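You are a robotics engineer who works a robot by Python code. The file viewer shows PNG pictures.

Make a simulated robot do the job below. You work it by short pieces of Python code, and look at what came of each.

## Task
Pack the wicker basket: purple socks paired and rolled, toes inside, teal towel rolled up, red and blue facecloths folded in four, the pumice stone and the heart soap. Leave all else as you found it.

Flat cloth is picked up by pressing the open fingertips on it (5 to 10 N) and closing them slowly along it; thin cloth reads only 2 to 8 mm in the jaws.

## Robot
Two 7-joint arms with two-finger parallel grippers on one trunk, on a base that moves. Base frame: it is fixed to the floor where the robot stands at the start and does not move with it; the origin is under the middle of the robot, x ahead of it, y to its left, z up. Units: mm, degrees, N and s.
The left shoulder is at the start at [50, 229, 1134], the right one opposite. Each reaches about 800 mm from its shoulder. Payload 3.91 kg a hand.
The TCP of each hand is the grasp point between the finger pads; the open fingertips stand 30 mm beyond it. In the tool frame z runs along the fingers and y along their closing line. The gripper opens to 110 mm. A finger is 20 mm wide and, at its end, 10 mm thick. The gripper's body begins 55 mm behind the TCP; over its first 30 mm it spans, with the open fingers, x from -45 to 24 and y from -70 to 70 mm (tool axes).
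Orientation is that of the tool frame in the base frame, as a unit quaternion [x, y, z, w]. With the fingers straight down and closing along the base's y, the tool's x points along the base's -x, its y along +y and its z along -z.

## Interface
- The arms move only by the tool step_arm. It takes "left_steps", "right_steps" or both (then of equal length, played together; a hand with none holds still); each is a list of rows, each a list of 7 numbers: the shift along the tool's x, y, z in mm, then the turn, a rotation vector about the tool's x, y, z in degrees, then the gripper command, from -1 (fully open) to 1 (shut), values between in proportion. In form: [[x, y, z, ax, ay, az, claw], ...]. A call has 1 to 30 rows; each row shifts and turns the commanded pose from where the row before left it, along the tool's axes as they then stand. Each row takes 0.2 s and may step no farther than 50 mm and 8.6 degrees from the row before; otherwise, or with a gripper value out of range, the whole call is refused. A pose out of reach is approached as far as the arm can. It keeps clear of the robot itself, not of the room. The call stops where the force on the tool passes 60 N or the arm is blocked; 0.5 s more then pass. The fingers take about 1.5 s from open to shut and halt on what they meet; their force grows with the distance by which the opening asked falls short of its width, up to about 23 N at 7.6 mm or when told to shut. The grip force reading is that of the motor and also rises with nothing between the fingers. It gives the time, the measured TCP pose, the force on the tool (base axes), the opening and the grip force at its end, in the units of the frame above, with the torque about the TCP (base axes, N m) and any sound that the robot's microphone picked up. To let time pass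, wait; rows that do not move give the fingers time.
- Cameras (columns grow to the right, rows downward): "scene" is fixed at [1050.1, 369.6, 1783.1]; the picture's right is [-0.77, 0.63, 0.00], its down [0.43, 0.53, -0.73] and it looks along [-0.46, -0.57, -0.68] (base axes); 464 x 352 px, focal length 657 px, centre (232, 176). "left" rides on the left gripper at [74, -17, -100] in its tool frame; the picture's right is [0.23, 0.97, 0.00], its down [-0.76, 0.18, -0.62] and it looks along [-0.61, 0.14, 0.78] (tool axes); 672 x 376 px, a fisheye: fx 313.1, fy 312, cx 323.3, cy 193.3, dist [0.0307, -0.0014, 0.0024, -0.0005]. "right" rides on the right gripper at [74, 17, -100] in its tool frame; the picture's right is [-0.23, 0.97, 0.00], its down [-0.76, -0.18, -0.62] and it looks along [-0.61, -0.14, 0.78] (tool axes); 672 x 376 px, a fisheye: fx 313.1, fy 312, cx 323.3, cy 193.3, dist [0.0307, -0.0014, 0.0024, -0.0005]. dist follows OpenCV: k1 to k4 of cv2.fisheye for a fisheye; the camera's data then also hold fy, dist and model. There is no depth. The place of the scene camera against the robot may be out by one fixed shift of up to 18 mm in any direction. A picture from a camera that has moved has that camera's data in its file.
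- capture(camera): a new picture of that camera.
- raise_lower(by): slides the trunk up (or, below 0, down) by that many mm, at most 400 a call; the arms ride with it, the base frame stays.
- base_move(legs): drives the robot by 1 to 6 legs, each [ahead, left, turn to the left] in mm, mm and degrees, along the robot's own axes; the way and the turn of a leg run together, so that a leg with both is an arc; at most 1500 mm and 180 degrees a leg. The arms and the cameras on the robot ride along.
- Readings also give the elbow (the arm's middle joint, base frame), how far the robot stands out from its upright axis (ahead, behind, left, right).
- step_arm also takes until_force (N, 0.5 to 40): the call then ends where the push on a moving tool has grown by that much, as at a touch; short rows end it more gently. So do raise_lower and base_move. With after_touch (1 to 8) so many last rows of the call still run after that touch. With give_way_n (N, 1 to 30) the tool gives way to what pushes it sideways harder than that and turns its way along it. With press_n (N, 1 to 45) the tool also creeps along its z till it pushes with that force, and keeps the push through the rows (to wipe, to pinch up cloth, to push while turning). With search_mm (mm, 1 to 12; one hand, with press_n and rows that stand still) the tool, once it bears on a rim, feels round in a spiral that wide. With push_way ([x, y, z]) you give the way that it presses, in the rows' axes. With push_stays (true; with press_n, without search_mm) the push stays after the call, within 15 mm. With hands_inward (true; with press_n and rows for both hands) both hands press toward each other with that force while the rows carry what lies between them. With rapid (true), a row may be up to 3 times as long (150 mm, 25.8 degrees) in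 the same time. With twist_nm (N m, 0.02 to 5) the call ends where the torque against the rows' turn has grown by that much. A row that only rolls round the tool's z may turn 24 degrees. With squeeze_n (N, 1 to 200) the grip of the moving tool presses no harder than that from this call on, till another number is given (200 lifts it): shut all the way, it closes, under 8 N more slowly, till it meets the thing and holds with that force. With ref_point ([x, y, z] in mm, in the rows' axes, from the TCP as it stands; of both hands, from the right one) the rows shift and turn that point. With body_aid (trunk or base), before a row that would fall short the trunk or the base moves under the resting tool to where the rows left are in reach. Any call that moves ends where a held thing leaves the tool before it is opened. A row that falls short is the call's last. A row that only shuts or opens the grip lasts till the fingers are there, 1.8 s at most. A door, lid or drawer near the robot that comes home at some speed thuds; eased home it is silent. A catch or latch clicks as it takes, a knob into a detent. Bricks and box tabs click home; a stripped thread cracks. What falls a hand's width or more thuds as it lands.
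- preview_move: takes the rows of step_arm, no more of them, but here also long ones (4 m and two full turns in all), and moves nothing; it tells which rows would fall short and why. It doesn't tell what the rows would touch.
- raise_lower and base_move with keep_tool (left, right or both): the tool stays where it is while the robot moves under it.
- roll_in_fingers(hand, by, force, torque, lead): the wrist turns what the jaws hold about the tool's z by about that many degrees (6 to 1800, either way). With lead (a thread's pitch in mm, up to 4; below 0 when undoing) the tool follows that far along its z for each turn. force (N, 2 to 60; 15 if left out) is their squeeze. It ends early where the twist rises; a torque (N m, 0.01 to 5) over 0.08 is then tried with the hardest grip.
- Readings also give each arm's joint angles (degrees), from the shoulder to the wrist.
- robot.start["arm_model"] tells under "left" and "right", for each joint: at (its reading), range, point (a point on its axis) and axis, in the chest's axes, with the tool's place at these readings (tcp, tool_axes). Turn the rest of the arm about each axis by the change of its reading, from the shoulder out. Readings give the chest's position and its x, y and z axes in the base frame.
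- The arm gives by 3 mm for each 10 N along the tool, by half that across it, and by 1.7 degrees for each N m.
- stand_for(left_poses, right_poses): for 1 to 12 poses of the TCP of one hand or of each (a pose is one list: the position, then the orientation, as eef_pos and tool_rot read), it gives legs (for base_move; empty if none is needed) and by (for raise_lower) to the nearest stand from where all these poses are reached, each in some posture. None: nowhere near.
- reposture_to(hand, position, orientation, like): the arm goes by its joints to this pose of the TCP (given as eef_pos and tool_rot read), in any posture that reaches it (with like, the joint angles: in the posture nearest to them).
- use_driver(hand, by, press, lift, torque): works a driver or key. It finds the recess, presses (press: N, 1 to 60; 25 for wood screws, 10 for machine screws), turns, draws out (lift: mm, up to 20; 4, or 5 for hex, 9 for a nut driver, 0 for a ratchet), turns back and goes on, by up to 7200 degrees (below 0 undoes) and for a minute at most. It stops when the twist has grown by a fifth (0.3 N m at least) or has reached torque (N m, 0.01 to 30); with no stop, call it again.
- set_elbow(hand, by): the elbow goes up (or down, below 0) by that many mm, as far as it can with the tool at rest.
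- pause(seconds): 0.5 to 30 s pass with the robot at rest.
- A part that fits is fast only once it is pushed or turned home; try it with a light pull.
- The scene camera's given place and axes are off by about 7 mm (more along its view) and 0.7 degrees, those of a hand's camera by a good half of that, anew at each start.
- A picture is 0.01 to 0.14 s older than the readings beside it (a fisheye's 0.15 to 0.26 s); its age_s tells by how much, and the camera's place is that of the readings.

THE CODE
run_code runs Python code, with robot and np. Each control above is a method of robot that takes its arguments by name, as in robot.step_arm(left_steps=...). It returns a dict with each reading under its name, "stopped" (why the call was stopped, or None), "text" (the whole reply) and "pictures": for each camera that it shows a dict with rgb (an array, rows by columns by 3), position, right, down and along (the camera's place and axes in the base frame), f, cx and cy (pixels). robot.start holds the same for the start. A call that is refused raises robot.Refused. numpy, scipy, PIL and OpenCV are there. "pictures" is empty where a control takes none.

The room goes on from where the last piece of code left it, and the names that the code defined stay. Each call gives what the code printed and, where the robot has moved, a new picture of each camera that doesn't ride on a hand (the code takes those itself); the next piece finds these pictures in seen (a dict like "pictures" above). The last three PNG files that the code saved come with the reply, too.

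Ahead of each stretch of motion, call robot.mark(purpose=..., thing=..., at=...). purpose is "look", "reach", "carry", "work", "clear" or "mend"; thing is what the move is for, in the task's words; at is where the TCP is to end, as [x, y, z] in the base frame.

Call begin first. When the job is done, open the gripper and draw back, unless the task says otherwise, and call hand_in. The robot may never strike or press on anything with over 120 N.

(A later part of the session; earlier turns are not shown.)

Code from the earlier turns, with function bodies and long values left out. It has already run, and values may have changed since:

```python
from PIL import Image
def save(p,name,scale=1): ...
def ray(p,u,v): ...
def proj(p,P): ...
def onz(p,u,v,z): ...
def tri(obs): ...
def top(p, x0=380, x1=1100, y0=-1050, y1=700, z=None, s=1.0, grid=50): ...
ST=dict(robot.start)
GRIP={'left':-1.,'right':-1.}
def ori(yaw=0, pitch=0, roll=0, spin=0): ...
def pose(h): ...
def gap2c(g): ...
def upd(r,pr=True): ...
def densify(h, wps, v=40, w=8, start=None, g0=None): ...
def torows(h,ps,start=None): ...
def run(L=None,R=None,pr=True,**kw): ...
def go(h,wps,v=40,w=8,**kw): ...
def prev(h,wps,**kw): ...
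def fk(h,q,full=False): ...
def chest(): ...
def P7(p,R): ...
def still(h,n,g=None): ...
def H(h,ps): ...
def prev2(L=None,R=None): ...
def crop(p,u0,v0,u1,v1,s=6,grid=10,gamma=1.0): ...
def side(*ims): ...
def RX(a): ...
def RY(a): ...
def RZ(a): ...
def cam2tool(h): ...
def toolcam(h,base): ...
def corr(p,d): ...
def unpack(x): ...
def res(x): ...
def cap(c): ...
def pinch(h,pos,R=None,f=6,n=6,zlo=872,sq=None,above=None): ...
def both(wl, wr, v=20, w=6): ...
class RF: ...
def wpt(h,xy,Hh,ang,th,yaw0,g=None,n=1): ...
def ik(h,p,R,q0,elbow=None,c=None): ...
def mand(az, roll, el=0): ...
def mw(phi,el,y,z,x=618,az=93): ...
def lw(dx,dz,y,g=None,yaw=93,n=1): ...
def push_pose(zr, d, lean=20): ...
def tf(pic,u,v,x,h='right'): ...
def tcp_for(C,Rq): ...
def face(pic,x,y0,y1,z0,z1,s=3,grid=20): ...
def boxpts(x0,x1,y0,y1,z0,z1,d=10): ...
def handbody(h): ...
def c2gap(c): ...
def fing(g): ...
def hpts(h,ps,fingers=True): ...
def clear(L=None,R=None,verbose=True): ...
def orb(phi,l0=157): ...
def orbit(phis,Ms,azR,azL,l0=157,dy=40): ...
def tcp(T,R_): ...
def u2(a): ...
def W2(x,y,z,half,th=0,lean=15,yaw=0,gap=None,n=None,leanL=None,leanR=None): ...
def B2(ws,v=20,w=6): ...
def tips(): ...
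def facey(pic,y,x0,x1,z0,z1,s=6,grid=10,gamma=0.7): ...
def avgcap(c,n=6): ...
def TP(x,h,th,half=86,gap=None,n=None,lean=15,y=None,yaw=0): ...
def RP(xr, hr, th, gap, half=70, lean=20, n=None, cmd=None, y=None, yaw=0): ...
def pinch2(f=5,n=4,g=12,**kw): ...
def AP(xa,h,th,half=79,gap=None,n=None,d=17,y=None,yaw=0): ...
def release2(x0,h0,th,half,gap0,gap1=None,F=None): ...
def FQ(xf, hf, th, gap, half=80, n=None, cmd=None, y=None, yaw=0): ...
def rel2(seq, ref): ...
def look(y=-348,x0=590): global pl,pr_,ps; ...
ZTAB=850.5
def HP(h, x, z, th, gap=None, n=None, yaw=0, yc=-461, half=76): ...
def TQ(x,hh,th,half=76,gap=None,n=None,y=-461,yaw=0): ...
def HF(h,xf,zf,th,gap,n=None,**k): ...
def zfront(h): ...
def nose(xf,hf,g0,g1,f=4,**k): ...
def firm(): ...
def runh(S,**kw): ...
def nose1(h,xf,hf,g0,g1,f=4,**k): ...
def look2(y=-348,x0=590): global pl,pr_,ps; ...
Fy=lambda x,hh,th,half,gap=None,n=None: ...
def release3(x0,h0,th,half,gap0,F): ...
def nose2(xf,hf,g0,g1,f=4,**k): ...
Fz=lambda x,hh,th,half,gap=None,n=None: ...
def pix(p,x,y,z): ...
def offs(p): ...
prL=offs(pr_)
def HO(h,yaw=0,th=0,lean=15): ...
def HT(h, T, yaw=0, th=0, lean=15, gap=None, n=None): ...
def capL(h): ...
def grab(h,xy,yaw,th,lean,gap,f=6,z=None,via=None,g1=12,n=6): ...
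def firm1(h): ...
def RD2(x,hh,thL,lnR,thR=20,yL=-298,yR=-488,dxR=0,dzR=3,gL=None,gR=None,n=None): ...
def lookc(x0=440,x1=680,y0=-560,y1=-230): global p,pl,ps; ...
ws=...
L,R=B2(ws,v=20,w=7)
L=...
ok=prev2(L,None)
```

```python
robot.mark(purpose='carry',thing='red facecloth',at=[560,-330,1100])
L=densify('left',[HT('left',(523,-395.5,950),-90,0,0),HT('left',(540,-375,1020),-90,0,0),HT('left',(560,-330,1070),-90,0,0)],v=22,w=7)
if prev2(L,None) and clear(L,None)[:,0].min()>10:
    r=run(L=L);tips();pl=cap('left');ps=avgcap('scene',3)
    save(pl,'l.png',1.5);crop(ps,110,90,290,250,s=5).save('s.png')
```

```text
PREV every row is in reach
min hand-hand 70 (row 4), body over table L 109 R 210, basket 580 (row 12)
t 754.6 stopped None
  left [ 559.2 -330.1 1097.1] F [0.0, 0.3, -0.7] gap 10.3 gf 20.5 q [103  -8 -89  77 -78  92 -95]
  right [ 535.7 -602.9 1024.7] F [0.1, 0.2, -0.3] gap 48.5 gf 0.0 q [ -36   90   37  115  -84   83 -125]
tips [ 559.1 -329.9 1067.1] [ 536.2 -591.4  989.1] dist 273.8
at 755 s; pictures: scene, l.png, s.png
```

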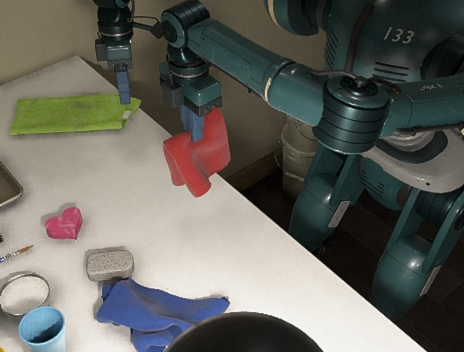

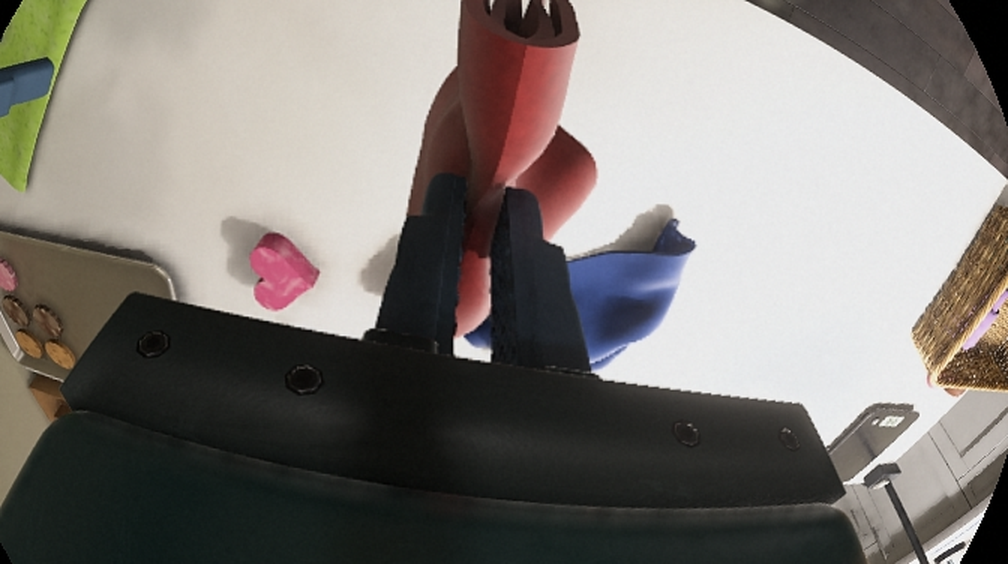

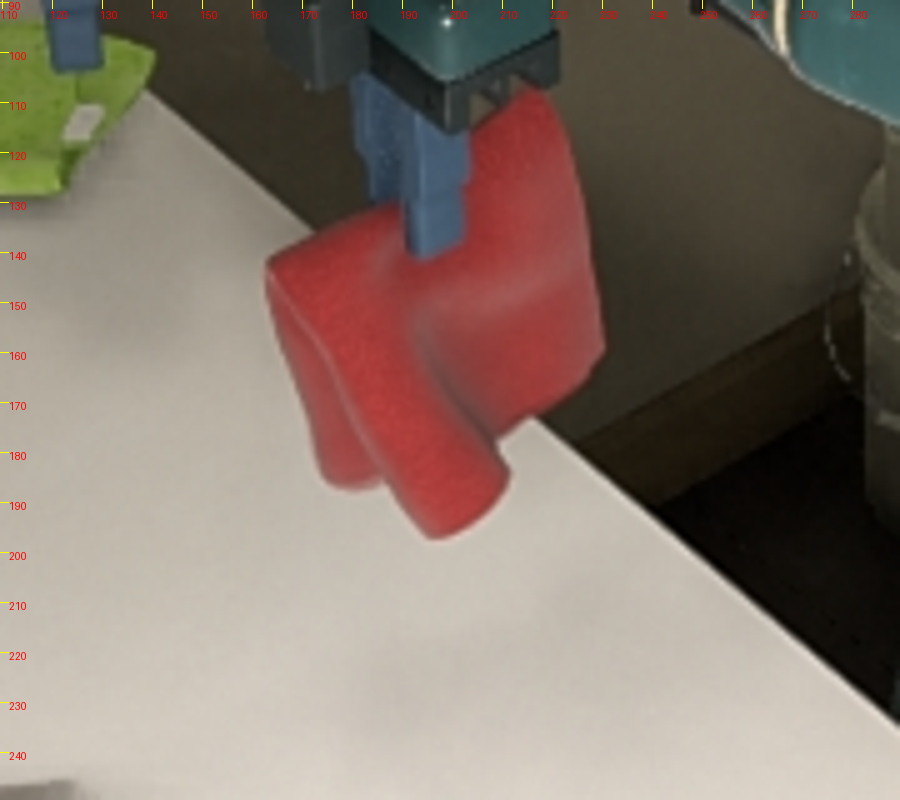

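```python
robot.mark(purpose='carry',thing='red facecloth',at=[630,668,1085])
r=robot.base_move(legs=[[0,610,0]]);upd(r);print(ST['robot x, y, heading']);tips()
pl0=cap('left')
L=densify('left',[HT('left',(610,520,1070),-90,0,0),HT('left',(630,668,1055),-90,0,0)],v=35,w=7)
if prev2(L,None) and clear(L,None)[:,0].min()>10:
    r=run(L=L);tips();pl=cap('left')
    save(pl0,'a.png',1.5);save(pl,'l.png',1.5);top(pl,440,740,260,720,z=875,s=2,grid=20).save('t.png')
```

```text
t 760.7 stopped None
  left [ 556.   282.7 1096.7] F [0.0, 0.1, -0.5] gap 10.3 gf 20.0 q [103  -8 -89  77 -78  92 -95]
  right [ 534.1    9.7 1024.5] F [0.1, 0.1, -0.5] gap 48.5 gf 0.0 q [ -36   90   37  115  -84   83 -125]
[163.1, 410.0, 0.7]
tips [ 555.9  282.9 1066.7] [534.6  21.2 988.9] dist 273.8
PREV every row is in reach
min hand-hand 175 (row 0), body over table L 289 R 209, basket 116 (row 11)
t 763.8 stopped None
  left [ 629.9  668.5 1084.4] F [0.0, 0.1, -0.6] gap 10.3 gf 20.7 q [ 101   52  -91   99  -82   96 -133]
  right [ 534.1    9.9 1024.7] F [0.3, 0.4, -0.6] gap 48.5 gf 0.1 q [ -36   90   37  115  -84   84 -125]
tips [ 629.8  668.6 1054.4] [534.6  21.4 989.1] dist 657.3
at 764 s; pictures: scene, a.png, l.png, t.png
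```

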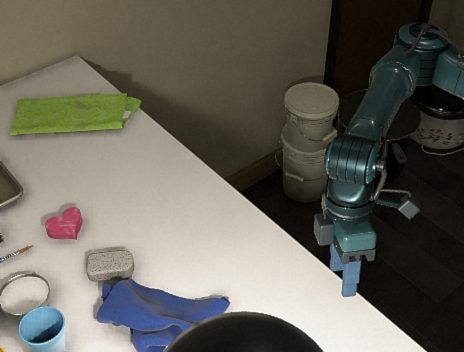

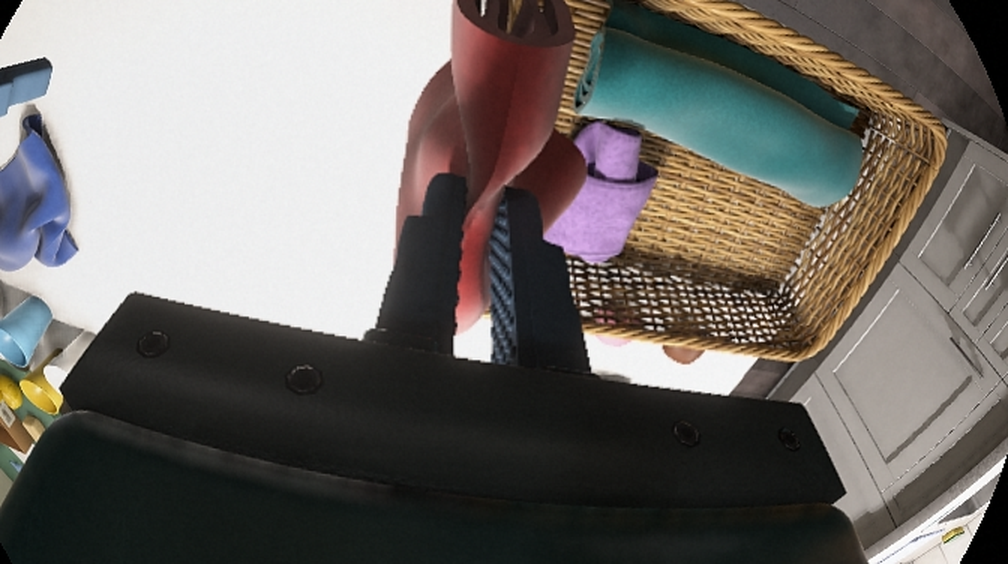

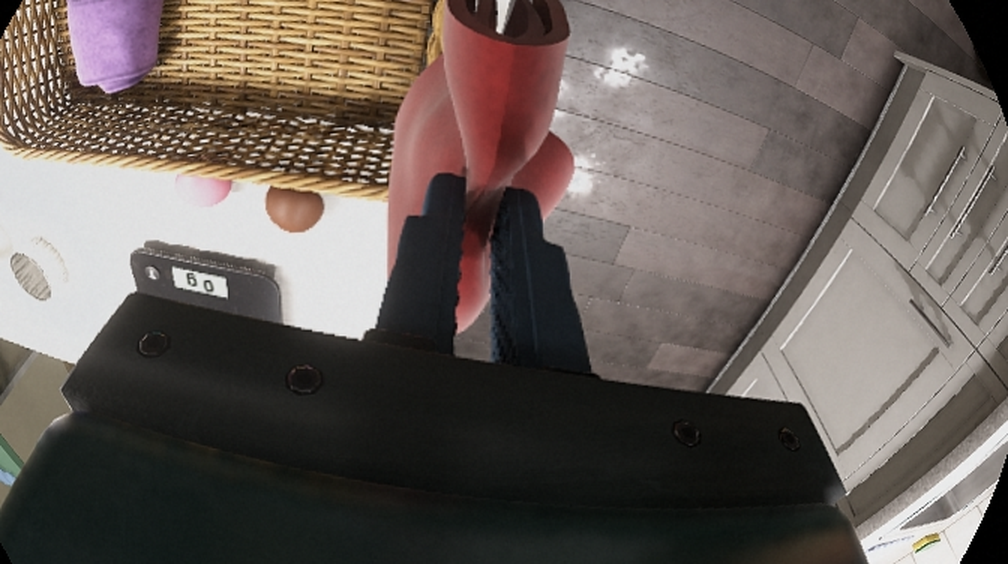

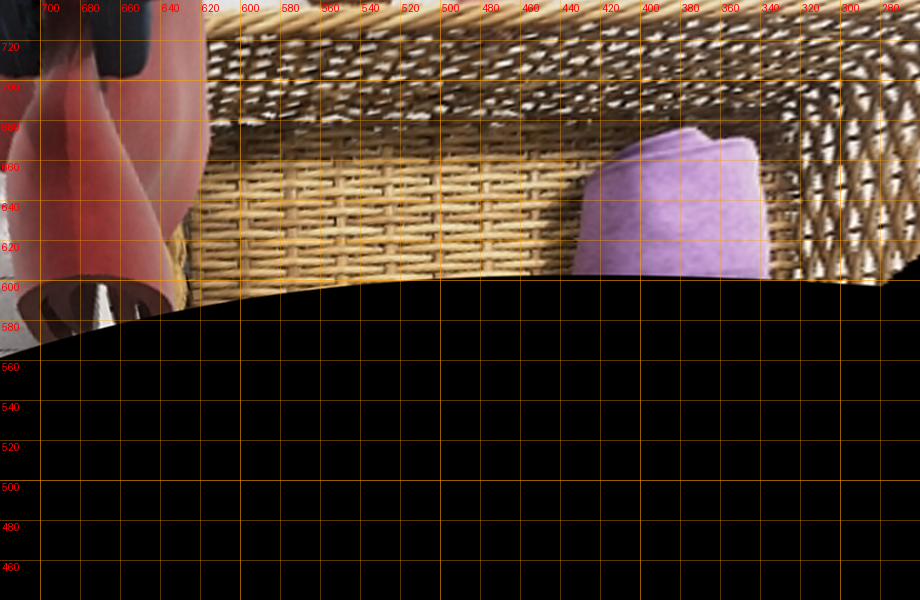

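```python
crop(pl0,370,0,600,160,s=5,gamma=0.7).save('a.png')
robot.mark(purpose='carry',thing='red facecloth',at=[630,505,905])
ws=[HT('left',(630,690,1025),-90,-5,0),HT('left',(630,672,1002),-90,-15,0),HT('left',(630,630,985),-90,-28,0),HT('left',(630,580,960),-90,-32,0),HT('left',(630,545,922),-90,-32,0),HT('left',(630,524,890),-90,-30,0)]
L=densify('left',ws,v=14,w=6);print(len(L))
if prev2(L,None) and clear(L,None)[:,3].min()>8:
    r=run(L=L);tips();pl=cap('left')
    save(pl,'l.png',1.5);top(pl,500,740,380,680,z=875,s=3,grid=20).save('t.png')
```

```text
22
PREV every row is in reach
min hand-hand 285 (row 21), body over table L 78 R 210, basket 10 (row 21)
t 768.8 stopped None
  left [630.8 508.9 916.3] F [-0.1, 0.3, -0.4] gap 10.3 gf 20.8 q [  89    9 -112   81  -97   96 -108]
  right [ 534.1   10.1 1024.7] F [-0.1, 0.3, -0.3] gap 48.5 gf 0.2 q [ -36   90   37  115  -84   83 -125]
tips [631.  523.7 890.2] [534.6  21.6 989.1] dist 520.8
at 769 s; pictures: scene, a.png, l.png, t.png
```

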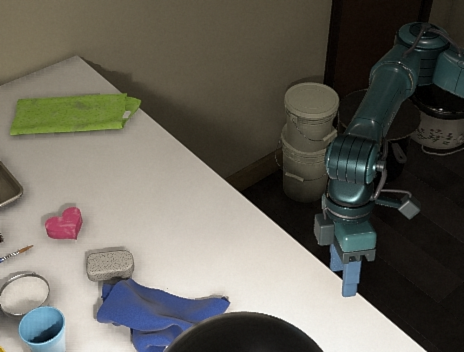

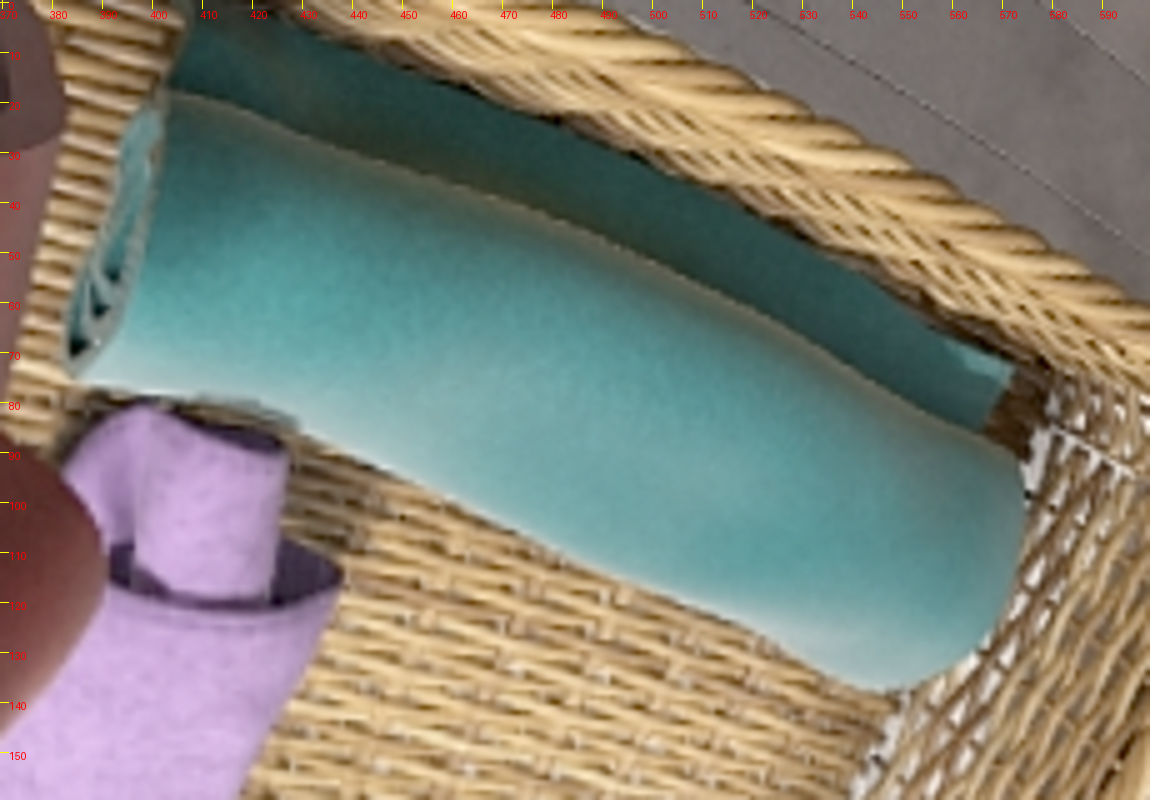

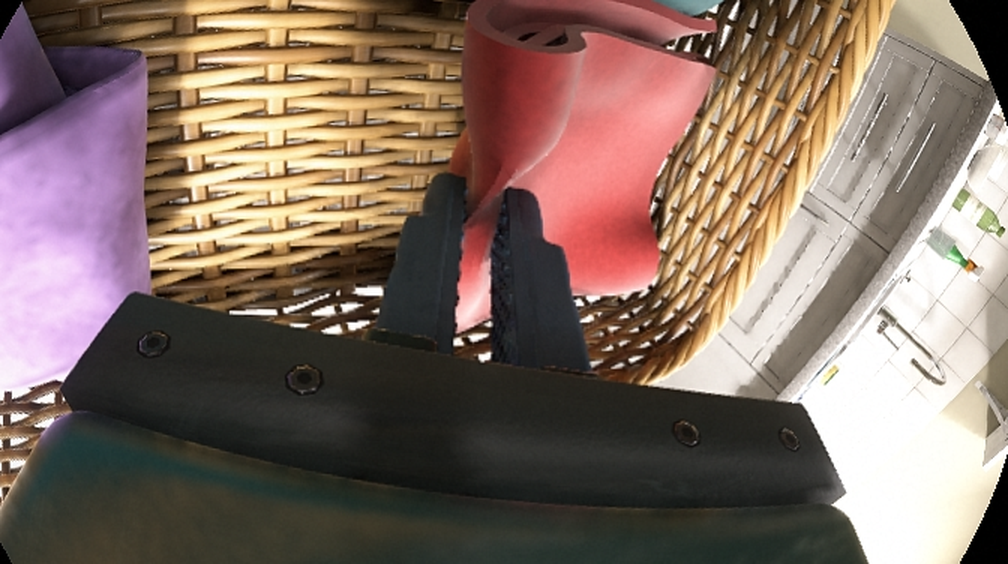

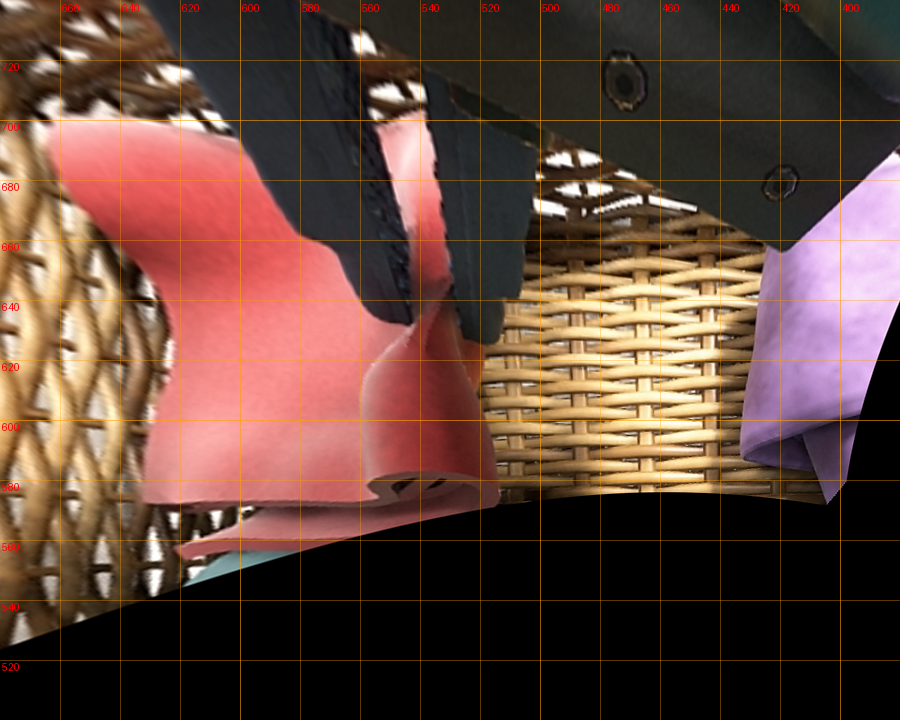

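```python
robot.mark(purpose='carry',thing='red facecloth',at=[630,492,903])
L=densify('left',[HT('left',(629,507,878),-90,-30,0,None,3)],v=14,w=6)
if clear(L,None)[:,3].min()>4:
    r=run(L=L)
    robot.mark(purpose='clear',thing='red facecloth',at=[600,510,1030])
    GRIP['left']=gap2c(10)
    ws=[HT('left',(629,515,884),-90,-30,0,32,3),HT('left',(628,492,905),-90,-28,0,40,3),HT('left',(620,485,950),-90,-15,0,44),HT('left',(590,520,1000),-90,0,0,44)]
    L=densify('left',ws,v=20,w=6);clear(L,None);r=run(L=L);tips();pl=cap('left')
    save(pl,'l.png',1.5);top(pl,500,740,380,680,z=880,s=3,grid=20).save('t.png')
```

```text
min hand-hand 268 (row 2), body over table L 66 R 210, basket 10 (row 0)
t 769.8 stopped None
  left [628.8 491.8 903.8] F [0.0, 0.6, -0.2] gap 10.6 gf 20.7 q [  88    5 -113   77  -97   96 -107]
  right [ 534.1   10.  1024.6] F [0.0, 0.3, -0.4] gap 48.5 gf 0.1 q [ -36   90   37  115  -84   83 -125]
min hand-hand 262 (row 5), body over table L 67 R 210, basket 11 (row 2)
t 772.9 stopped None
  left [ 590.8  519.3 1030.8] F [0.3, 0.3, -0.3] gap 44.4 gf 0.1 q [  96   34  -94  106  -85   88 -108]
  right [ 534.    10.1 1024.6] F [0.0, -0.2, -0.3] gap 48.5 gf 0.1 q [ -36   90   37  115  -84   83 -125]
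tips [ 590.7  519.3 1000.8] [534.5  21.6 989. ] dist 501.0
at 773 s; pictures: scene, l.png, t.png
```

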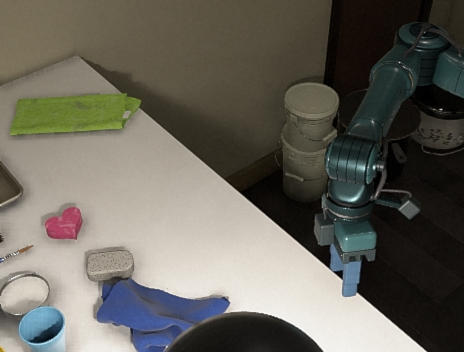

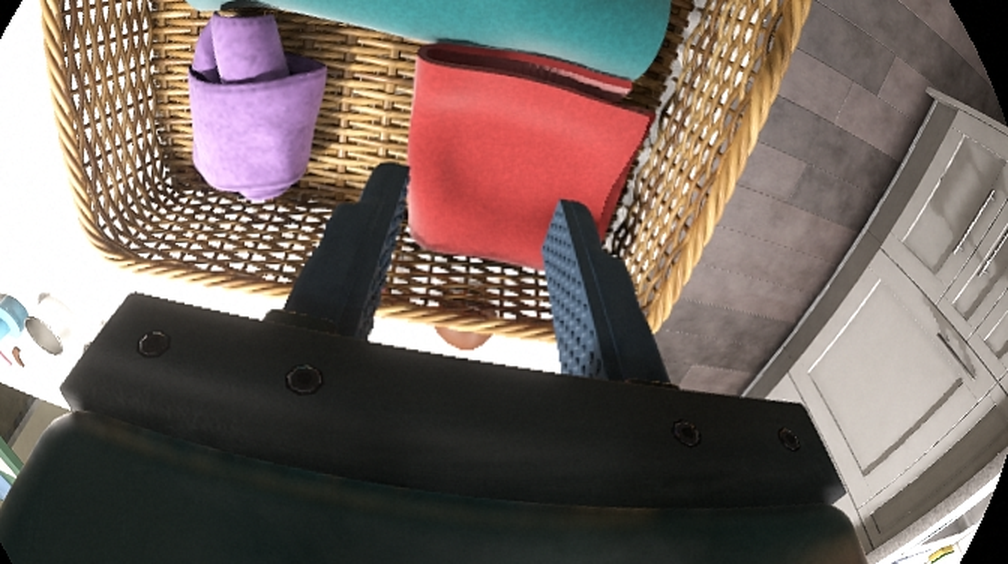

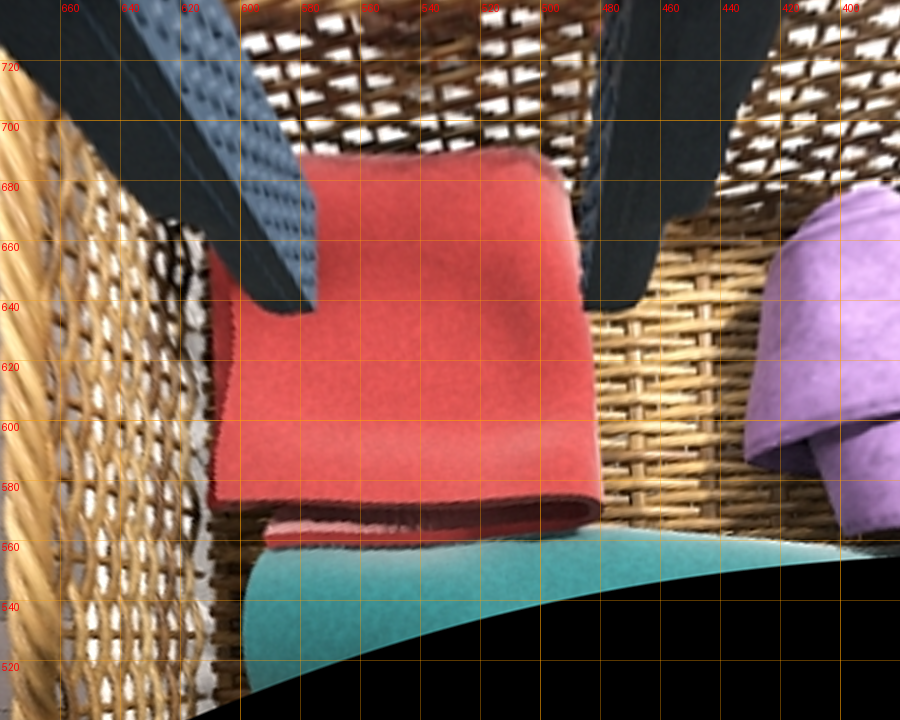

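```python
robot.mark(purpose='reach',thing='blue facecloth',at=[745,-270,985])
r=robot.base_move(legs=[[28,-610,-0.7]]);upd(r);print(ST['robot x, y, heading']);tips()
L,R=both([HT('left',(640,-60,990),-30,0,12,56)],[HT('right',(742,-262,945),27,3,12,42)],v=25,w=7)
if prev2(L,R) and clear(L,R)[:,0].min()>10:
    r=run(L,R);tips();p=capL('right');pl=cap('left');ps=avgcap('scene',4)
    side(Image.fromarray(pl['rgb']),Image.fromarray(p['rgb'])).save('b.png')
    side(top(pl,600,880,-240,-60,z=860,s=3,grid=20),top(p,600,880,-340,-140,z=858,s=3,grid=20)).save('t.png');crop(ps,80,240,250,352,s=6).save('s.png')
```

```text
t 778.8 stopped None
  left [ 624.   -96.5 1030.8] F [-0.2, 0.3, -0.3] gap 44.4 gf 0.0 q [  96   34  -94  106  -85   88 -108]
  right [ 566.  -605.6 1024.9] F [-0.1, 0.0, -0.2] gap 48.5 gf 0.0 q [ -36   90   37  115  -84   83 -125]
[196.5, -206.8, 0.5]
tips [ 623.9  -96.4 1000.8] [ 566.5 -594.1  989.3] dist 501.1
PREV right hand would fall short: row 12, 13, 14, 15, 16 (row 12: joint 1, 2 at its end (1 is at the shoulder); short by 8.0 mm and 1.0 degrees; another posture of the arm reaches the last pose; with body_aid the robot looks for a place from which the rows are in reach)
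at 779 s; pictures: scene
```

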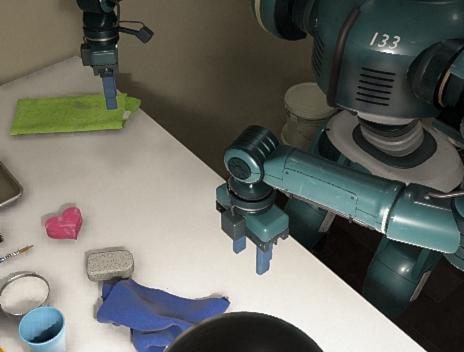

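```python
w=HT('right',(725,-272,985),27,3,12)
r=robot.reposture_to(hand='right',position=[float(v) for v in w[0]],orientation=[float(v) for v in w[1].as_quat()],like=[80,30,-75,80,-80,90,-55]);upd(r)
L,R=both([HT('left',(640,-60,990),-30,0,12,56)],[HT('right',(742,-262,940),27,3,12,42)],v=20,w=7)
if prev2(L,R) and clear(L,R)[:,0].min()>10:
    r=run(L,R);tips();p=capL('right');pl=cap('left');ps=avgcap('scene',4)
    side(Image.fromarray(pl['rgb']),Image.fromarray(p['rgb'])).save('b.png')
    side(top(pl,600,880,-240,-60,z=860,s=3,grid=20),top(p,600,880,-340,-140,z=858,s=3,grid=20)).save('t.png');crop(ps,80,240,250,352,s=6).save('s.png')
```

```text
t 784.0 stopped None
  left [ 624.1  -96.8 1030.8] F [-0.2, 0.3, -0.3] gap 44.4 gf 0.1 q [  96   34  -94  106  -85   88 -108]
  right [ 728.1 -285.2 1019.8] F [-0.2, 0.2, -0.5] gap 48.5 gf 0.1 q [ 83  25 -78  77 -89  89 -65]
PREV every row is in reach
min hand-hand 52 (row 0), body over table L 213 R 159, basket 279 (row 8)
t 786.5 stopped None
  left [ 643.4  -55.2 1019.3] F [-0.1, 0.4, -0.2] gap 55.4 gf 0.0 q [ 94  43 -95 100 -76  82 -64]
  right [ 745.7 -274.6  975.2] F [0.1, 0.5, -0.4] gap 42.6 gf 0.0 q [ 80  21 -80  70 -91  85 -69]
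tips [640.2 -60.6 990. ] [ 742.3 -261.5  939.9] dist 230.9
at 787 s; pictures: scene, b.png, t.png, s.png
```

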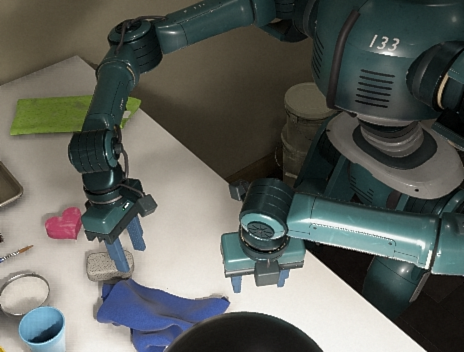

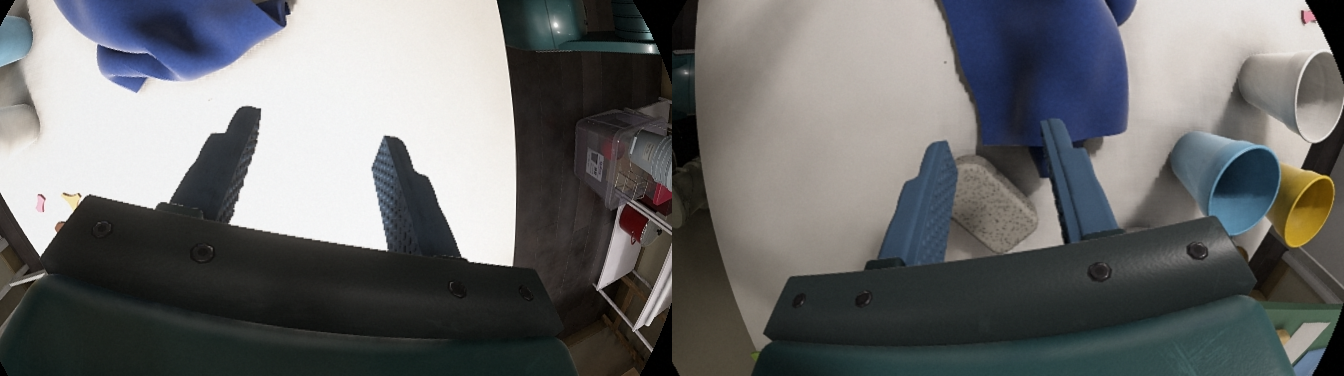

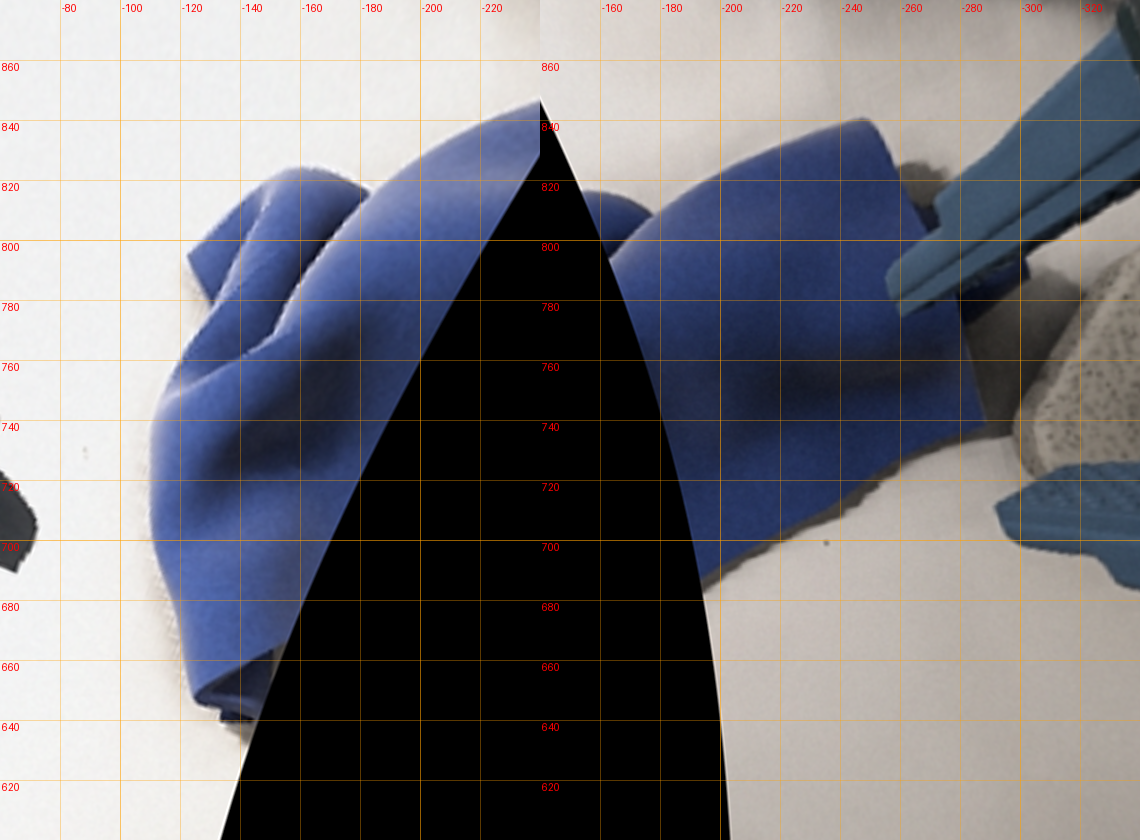

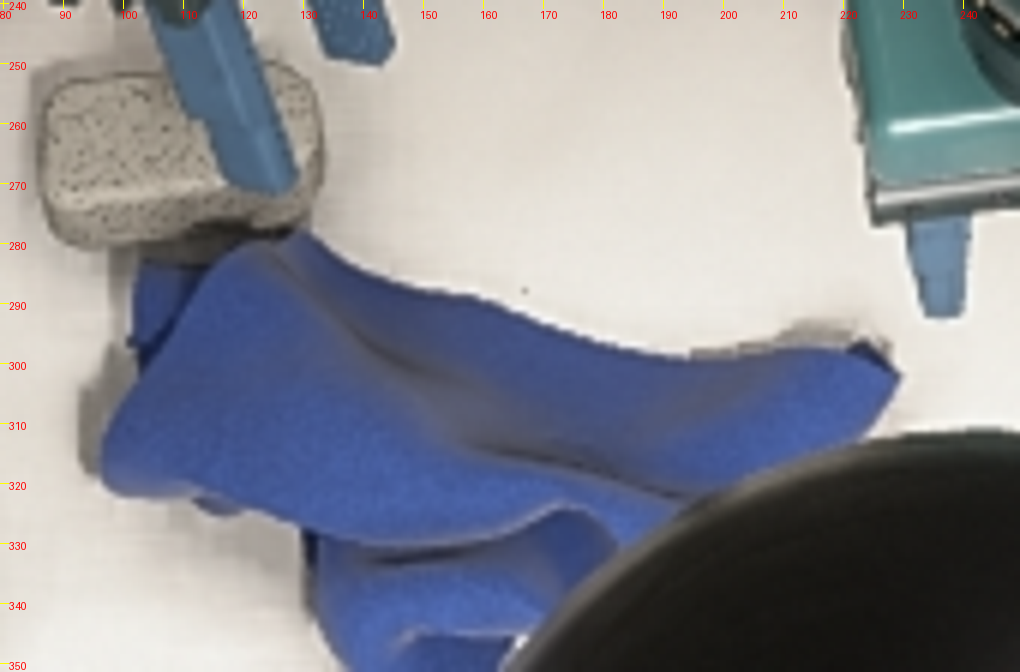

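```python
side(crop(p,250,0,470,200,s=4,gamma=0.55),crop(pl,80,0,310,110,s=3,gamma=0.7)).save('b.png')
b1=pix(p,738,-288,858);print(b1,tri([(p,*b1),(ps,129,277.7)]),tri([(p,*b1),(ps,122,280)]))
print(prL['position'],tri([(p,*b1),(prL,528,123)]))
crop(prL,430,0,640,150,s=5,gamma=0.55).save('a.png')
```

```text
[309.84972555 143.88469503] (array([ 741.5, -286.5,  875.2]), [5.5, 5.5]) (array([ 746.1, -293.9,  864.1]), [11.1, 11.1])
[ 608.59711494 -227.10430165 1131.47581891] (array([ 738.4, -290.9,  851.5]), [0.8, 0.8])
at 787 s; pictures: b.png, a.png
```

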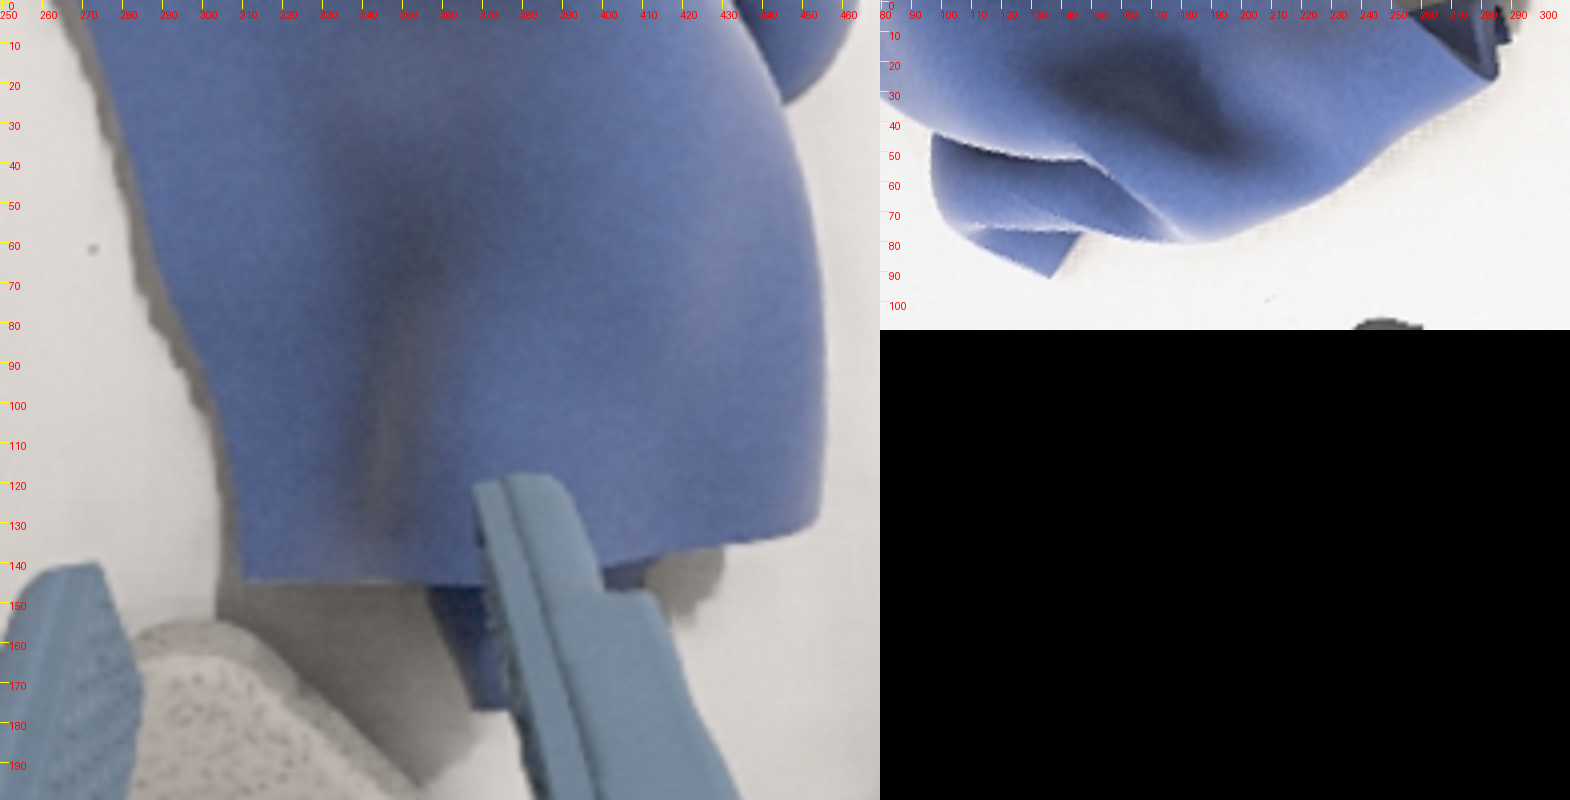

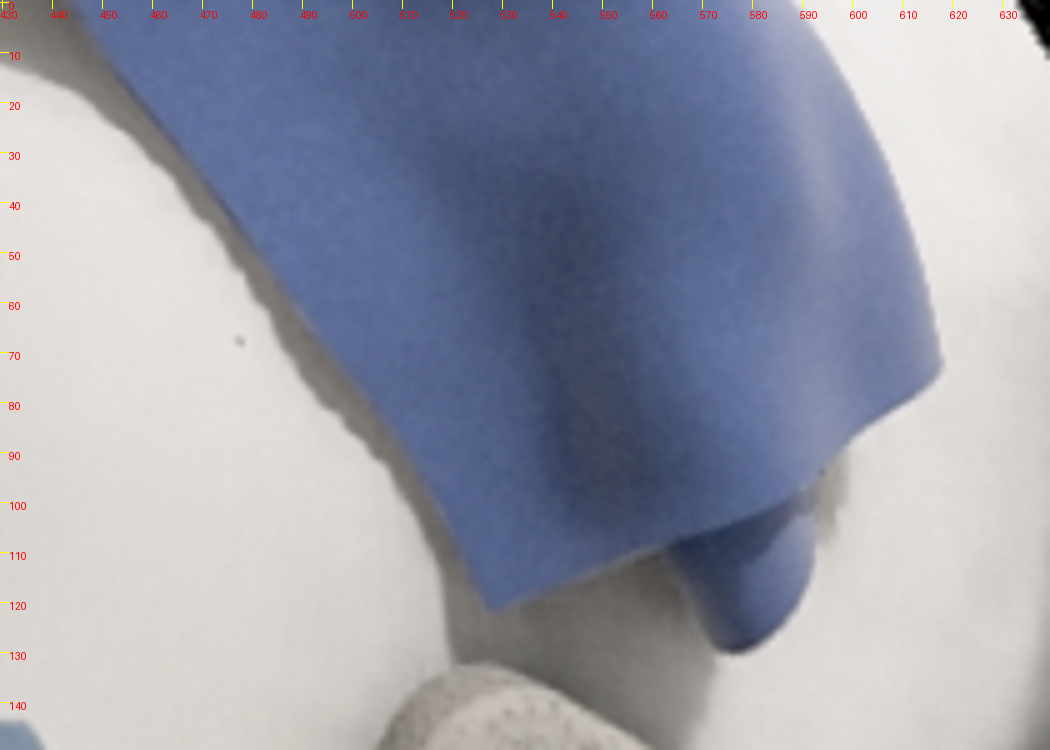

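```python
robot.mark(purpose='reach',thing='blue facecloth',at=[743,-275,888])
r=grab('right',(739.6,-262.3),23,5,10,34,z=ZTAB+3.5,via=[HT('right',(737,-263,890),23,5,10,34)],g1=13)
p=capL('right');save(p,'r.png',1.5)
```

```text
min hand-hand 90 (row 0), body over table L 212 R 73, basket 280 (row 0)
PREV every row is in reach
press [-0.6, -0.3, 6.6] [0.4 0.2 1.2]
t 793.0 stopped None
  left [ 643.   -54.8 1019.5] F [0.0, 0.3, -0.3] gap 55.4 gf 0.1 q [ 94  43 -95 100 -76  82 -64]
  right [ 741.3 -274.8  889.7] F [-0.4, -0.2, 4.5] gap 4.6 gf 14.0 q [ 72  21 -84  71 -99  75 -65]
at 793 s; pictures: scene, r.png
```

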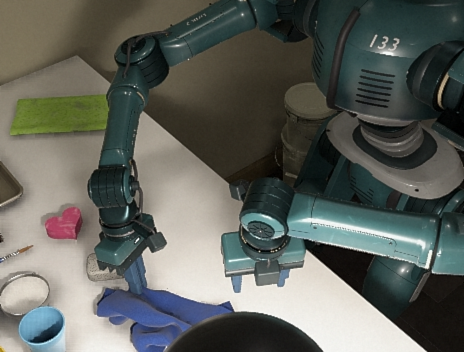

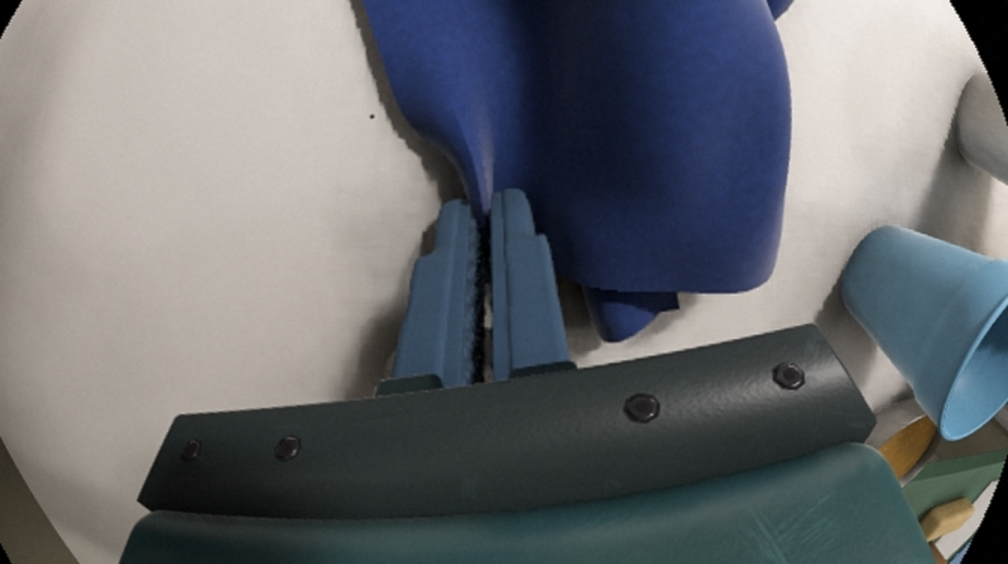

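```python
robot.mark(purpose='work',thing='blue facecloth',at=[562,-335,1210])
wr=[HT('right',(738,-258,895),23,3,10,None,2),HT('right',(705,-235,1020),35,0,12),HT('right',(640,-255,1135),62,0,12),HT('right',(565,-330,1175),100,0,12)]
wl=[HT('left',(636,-50,992),-30,0,16,56),HT('left',(615,-25,1000),-30,0,45,56),HT('left',(615,-50,1000),-32,0,75,56),HT('left',(610,-130,990),-35,0,86,56)]
L,R=both(wl,wr,v=22,w=6);print(len(L))
if prev2(L,R) and clear(L,R)[:,0].min()>10:
    r=run(L,R);tips()
```

```text
22
PREV every row is in reach
min hand-hand 103 (row 0), body over table L 100 R 94, basket 134 (row 14)
t 797.9 stopped None
  left [ 628.3 -106.   992.5] F [-0.7, 0.7, -1.0] gap 55.4 gf 0.0 q [  64   35  -82   67  -22   92 -105]
  right [ 574.5 -335.6 1208.6] F [0.2, 0.3, -0.9] gap 4.6 gf 13.8 q [ 120   34  -93   99  -53  106 -121]
tips [ 611.1 -130.5  990.5] [ 566.2 -329.7 1173.3] dist 274.1
at 798 s; pictures: scene
```

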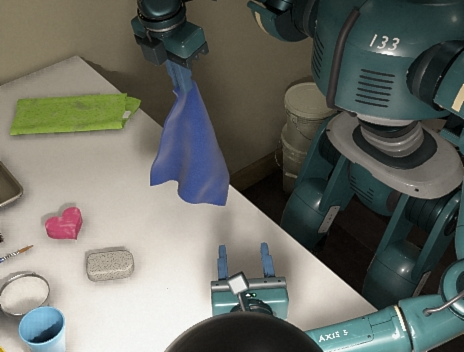

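```python
p=capL('right');pl=cap('left');ps=cap('scene')
save(pl,'l.png',1.5);side(crop(p,230,0,450,200,s=4,gamma=0.7),crop(ps,140,60,290,230,s=5,gamma=0.7)).save('b.png')
```

```text
at 798 s; pictures: l.png, b.png
```

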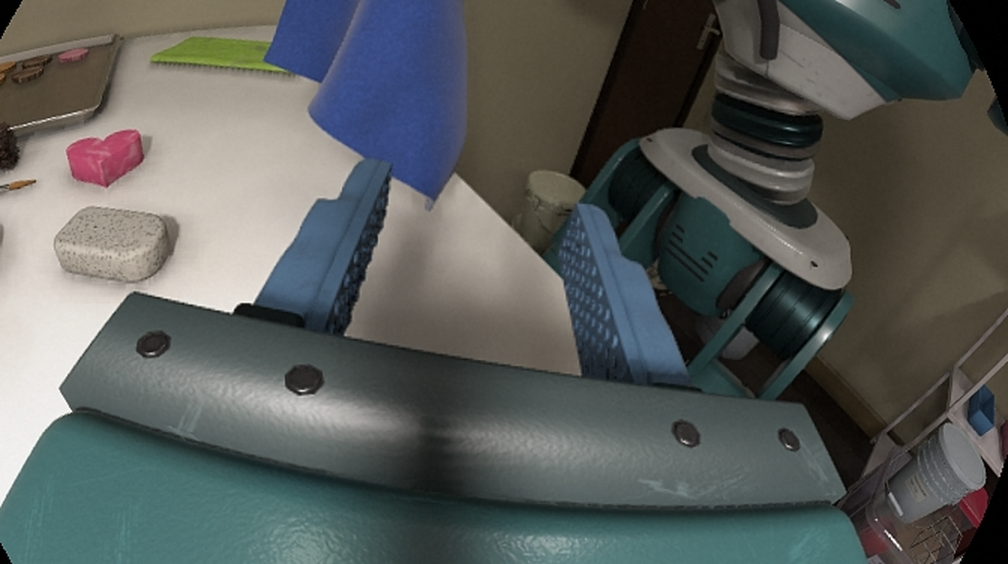

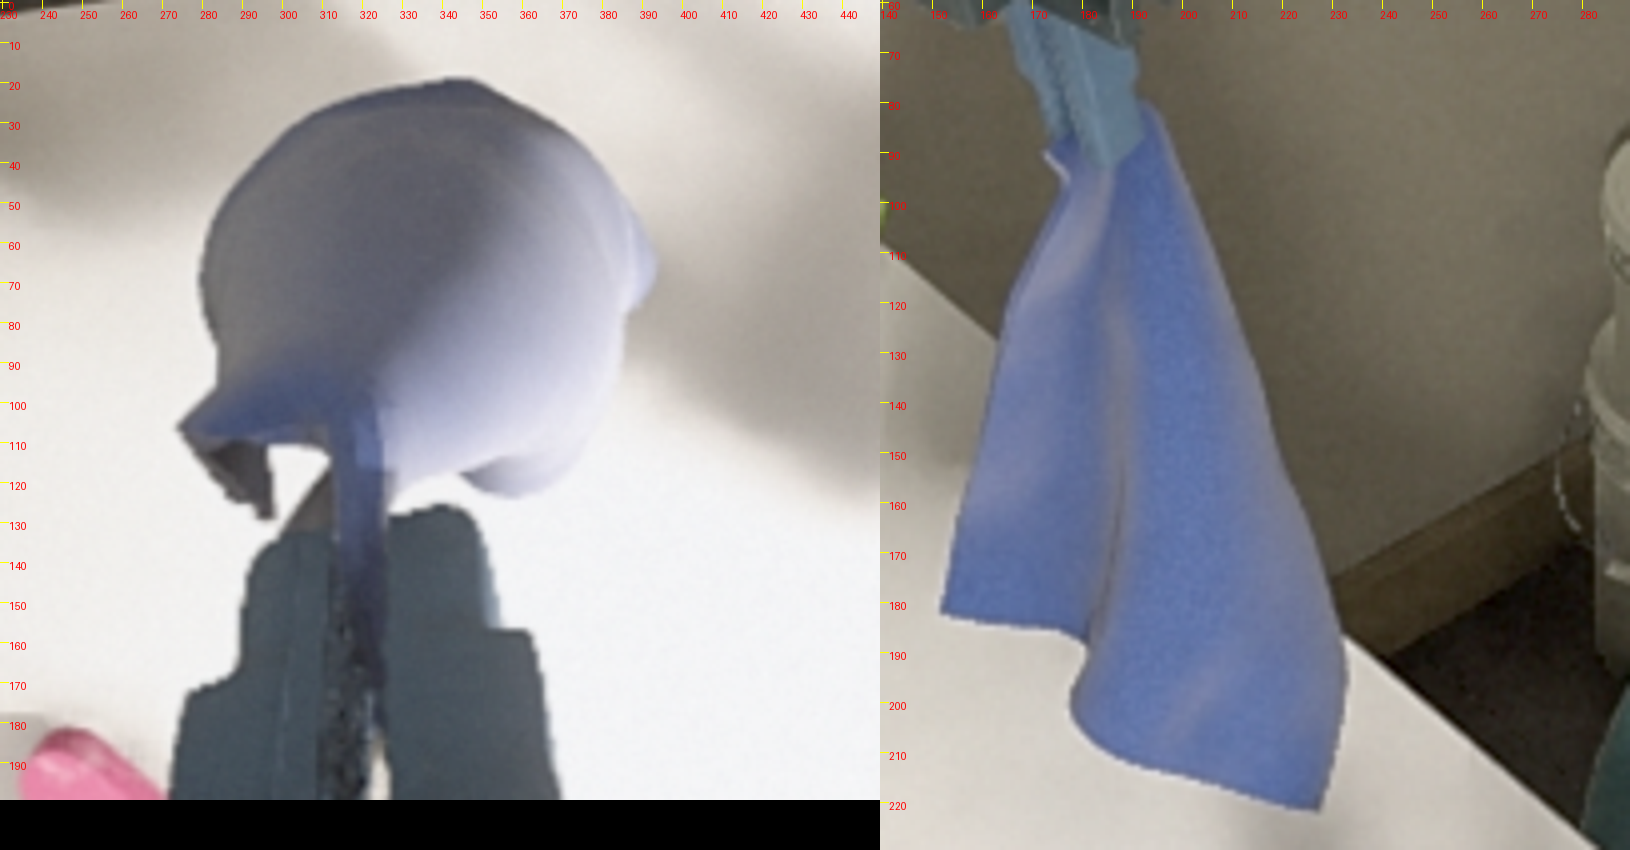

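```python
import inspect
print(pose('left'),pose('right'),GRIP)
```

```text
(array([ 628.3, -106. ,  992.5]), Rotation.from_matrix(array([[-3.95855507e-02, -8.18947796e-01, -5.72501084e-01],
                            [-5.56730945e-02,  5.73867829e-01, -8.17053377e-01],
                            [ 9.97664017e-01, -4.70600957e-04, -6.83102322e-02]]))) (array([ 574.5, -335.6, 1208.6]), Rotation.from_matrix(array([[-9.62008125e-01, -1.76295912e-01, -2.08470907e-01],
                            [-1.72476708e-01,  9.84336859e-01, -3.65066291e-02],
                            [ 2.11641567e-01,  8.36701993e-04, -9.77346994e-01]]))) {'left': -0.018181818181818077, 'right': 1.0}
at 798 s; pictures: none, as the robot has not moved
```

```python
pl=capL('left');p=capL('right');ps=cap('scene')
tips()
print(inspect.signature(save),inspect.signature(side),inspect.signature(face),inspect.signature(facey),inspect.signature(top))
Image.fromarray(pl['rgb']).resize((1344,752),Image.BICUBIC).save('a.png')
Image.fromarray(p['rgb']).resize((1344,752),Image.BICUBIC).save('b.png')
Image.fromarray(ps['rgb']).resize((1392,1056),Image.BICUBIC).save('c.png')
print(tri([(ps,151.5,182),(pl,177,41)]),tri([(ps,151.5,182),(pl,177,41),(p,298,135)]),tri([(ps,227.5,222),(pl,287,139)]))
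```

```text
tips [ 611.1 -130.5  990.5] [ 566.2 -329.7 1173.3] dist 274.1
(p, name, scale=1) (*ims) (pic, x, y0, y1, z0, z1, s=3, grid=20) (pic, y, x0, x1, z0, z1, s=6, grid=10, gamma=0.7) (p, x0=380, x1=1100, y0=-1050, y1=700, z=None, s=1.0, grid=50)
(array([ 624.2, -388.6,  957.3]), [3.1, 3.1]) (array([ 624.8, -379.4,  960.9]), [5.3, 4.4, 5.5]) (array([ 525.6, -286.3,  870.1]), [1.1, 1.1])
at 801 s; pictures: a.png, b.png, c.png
```

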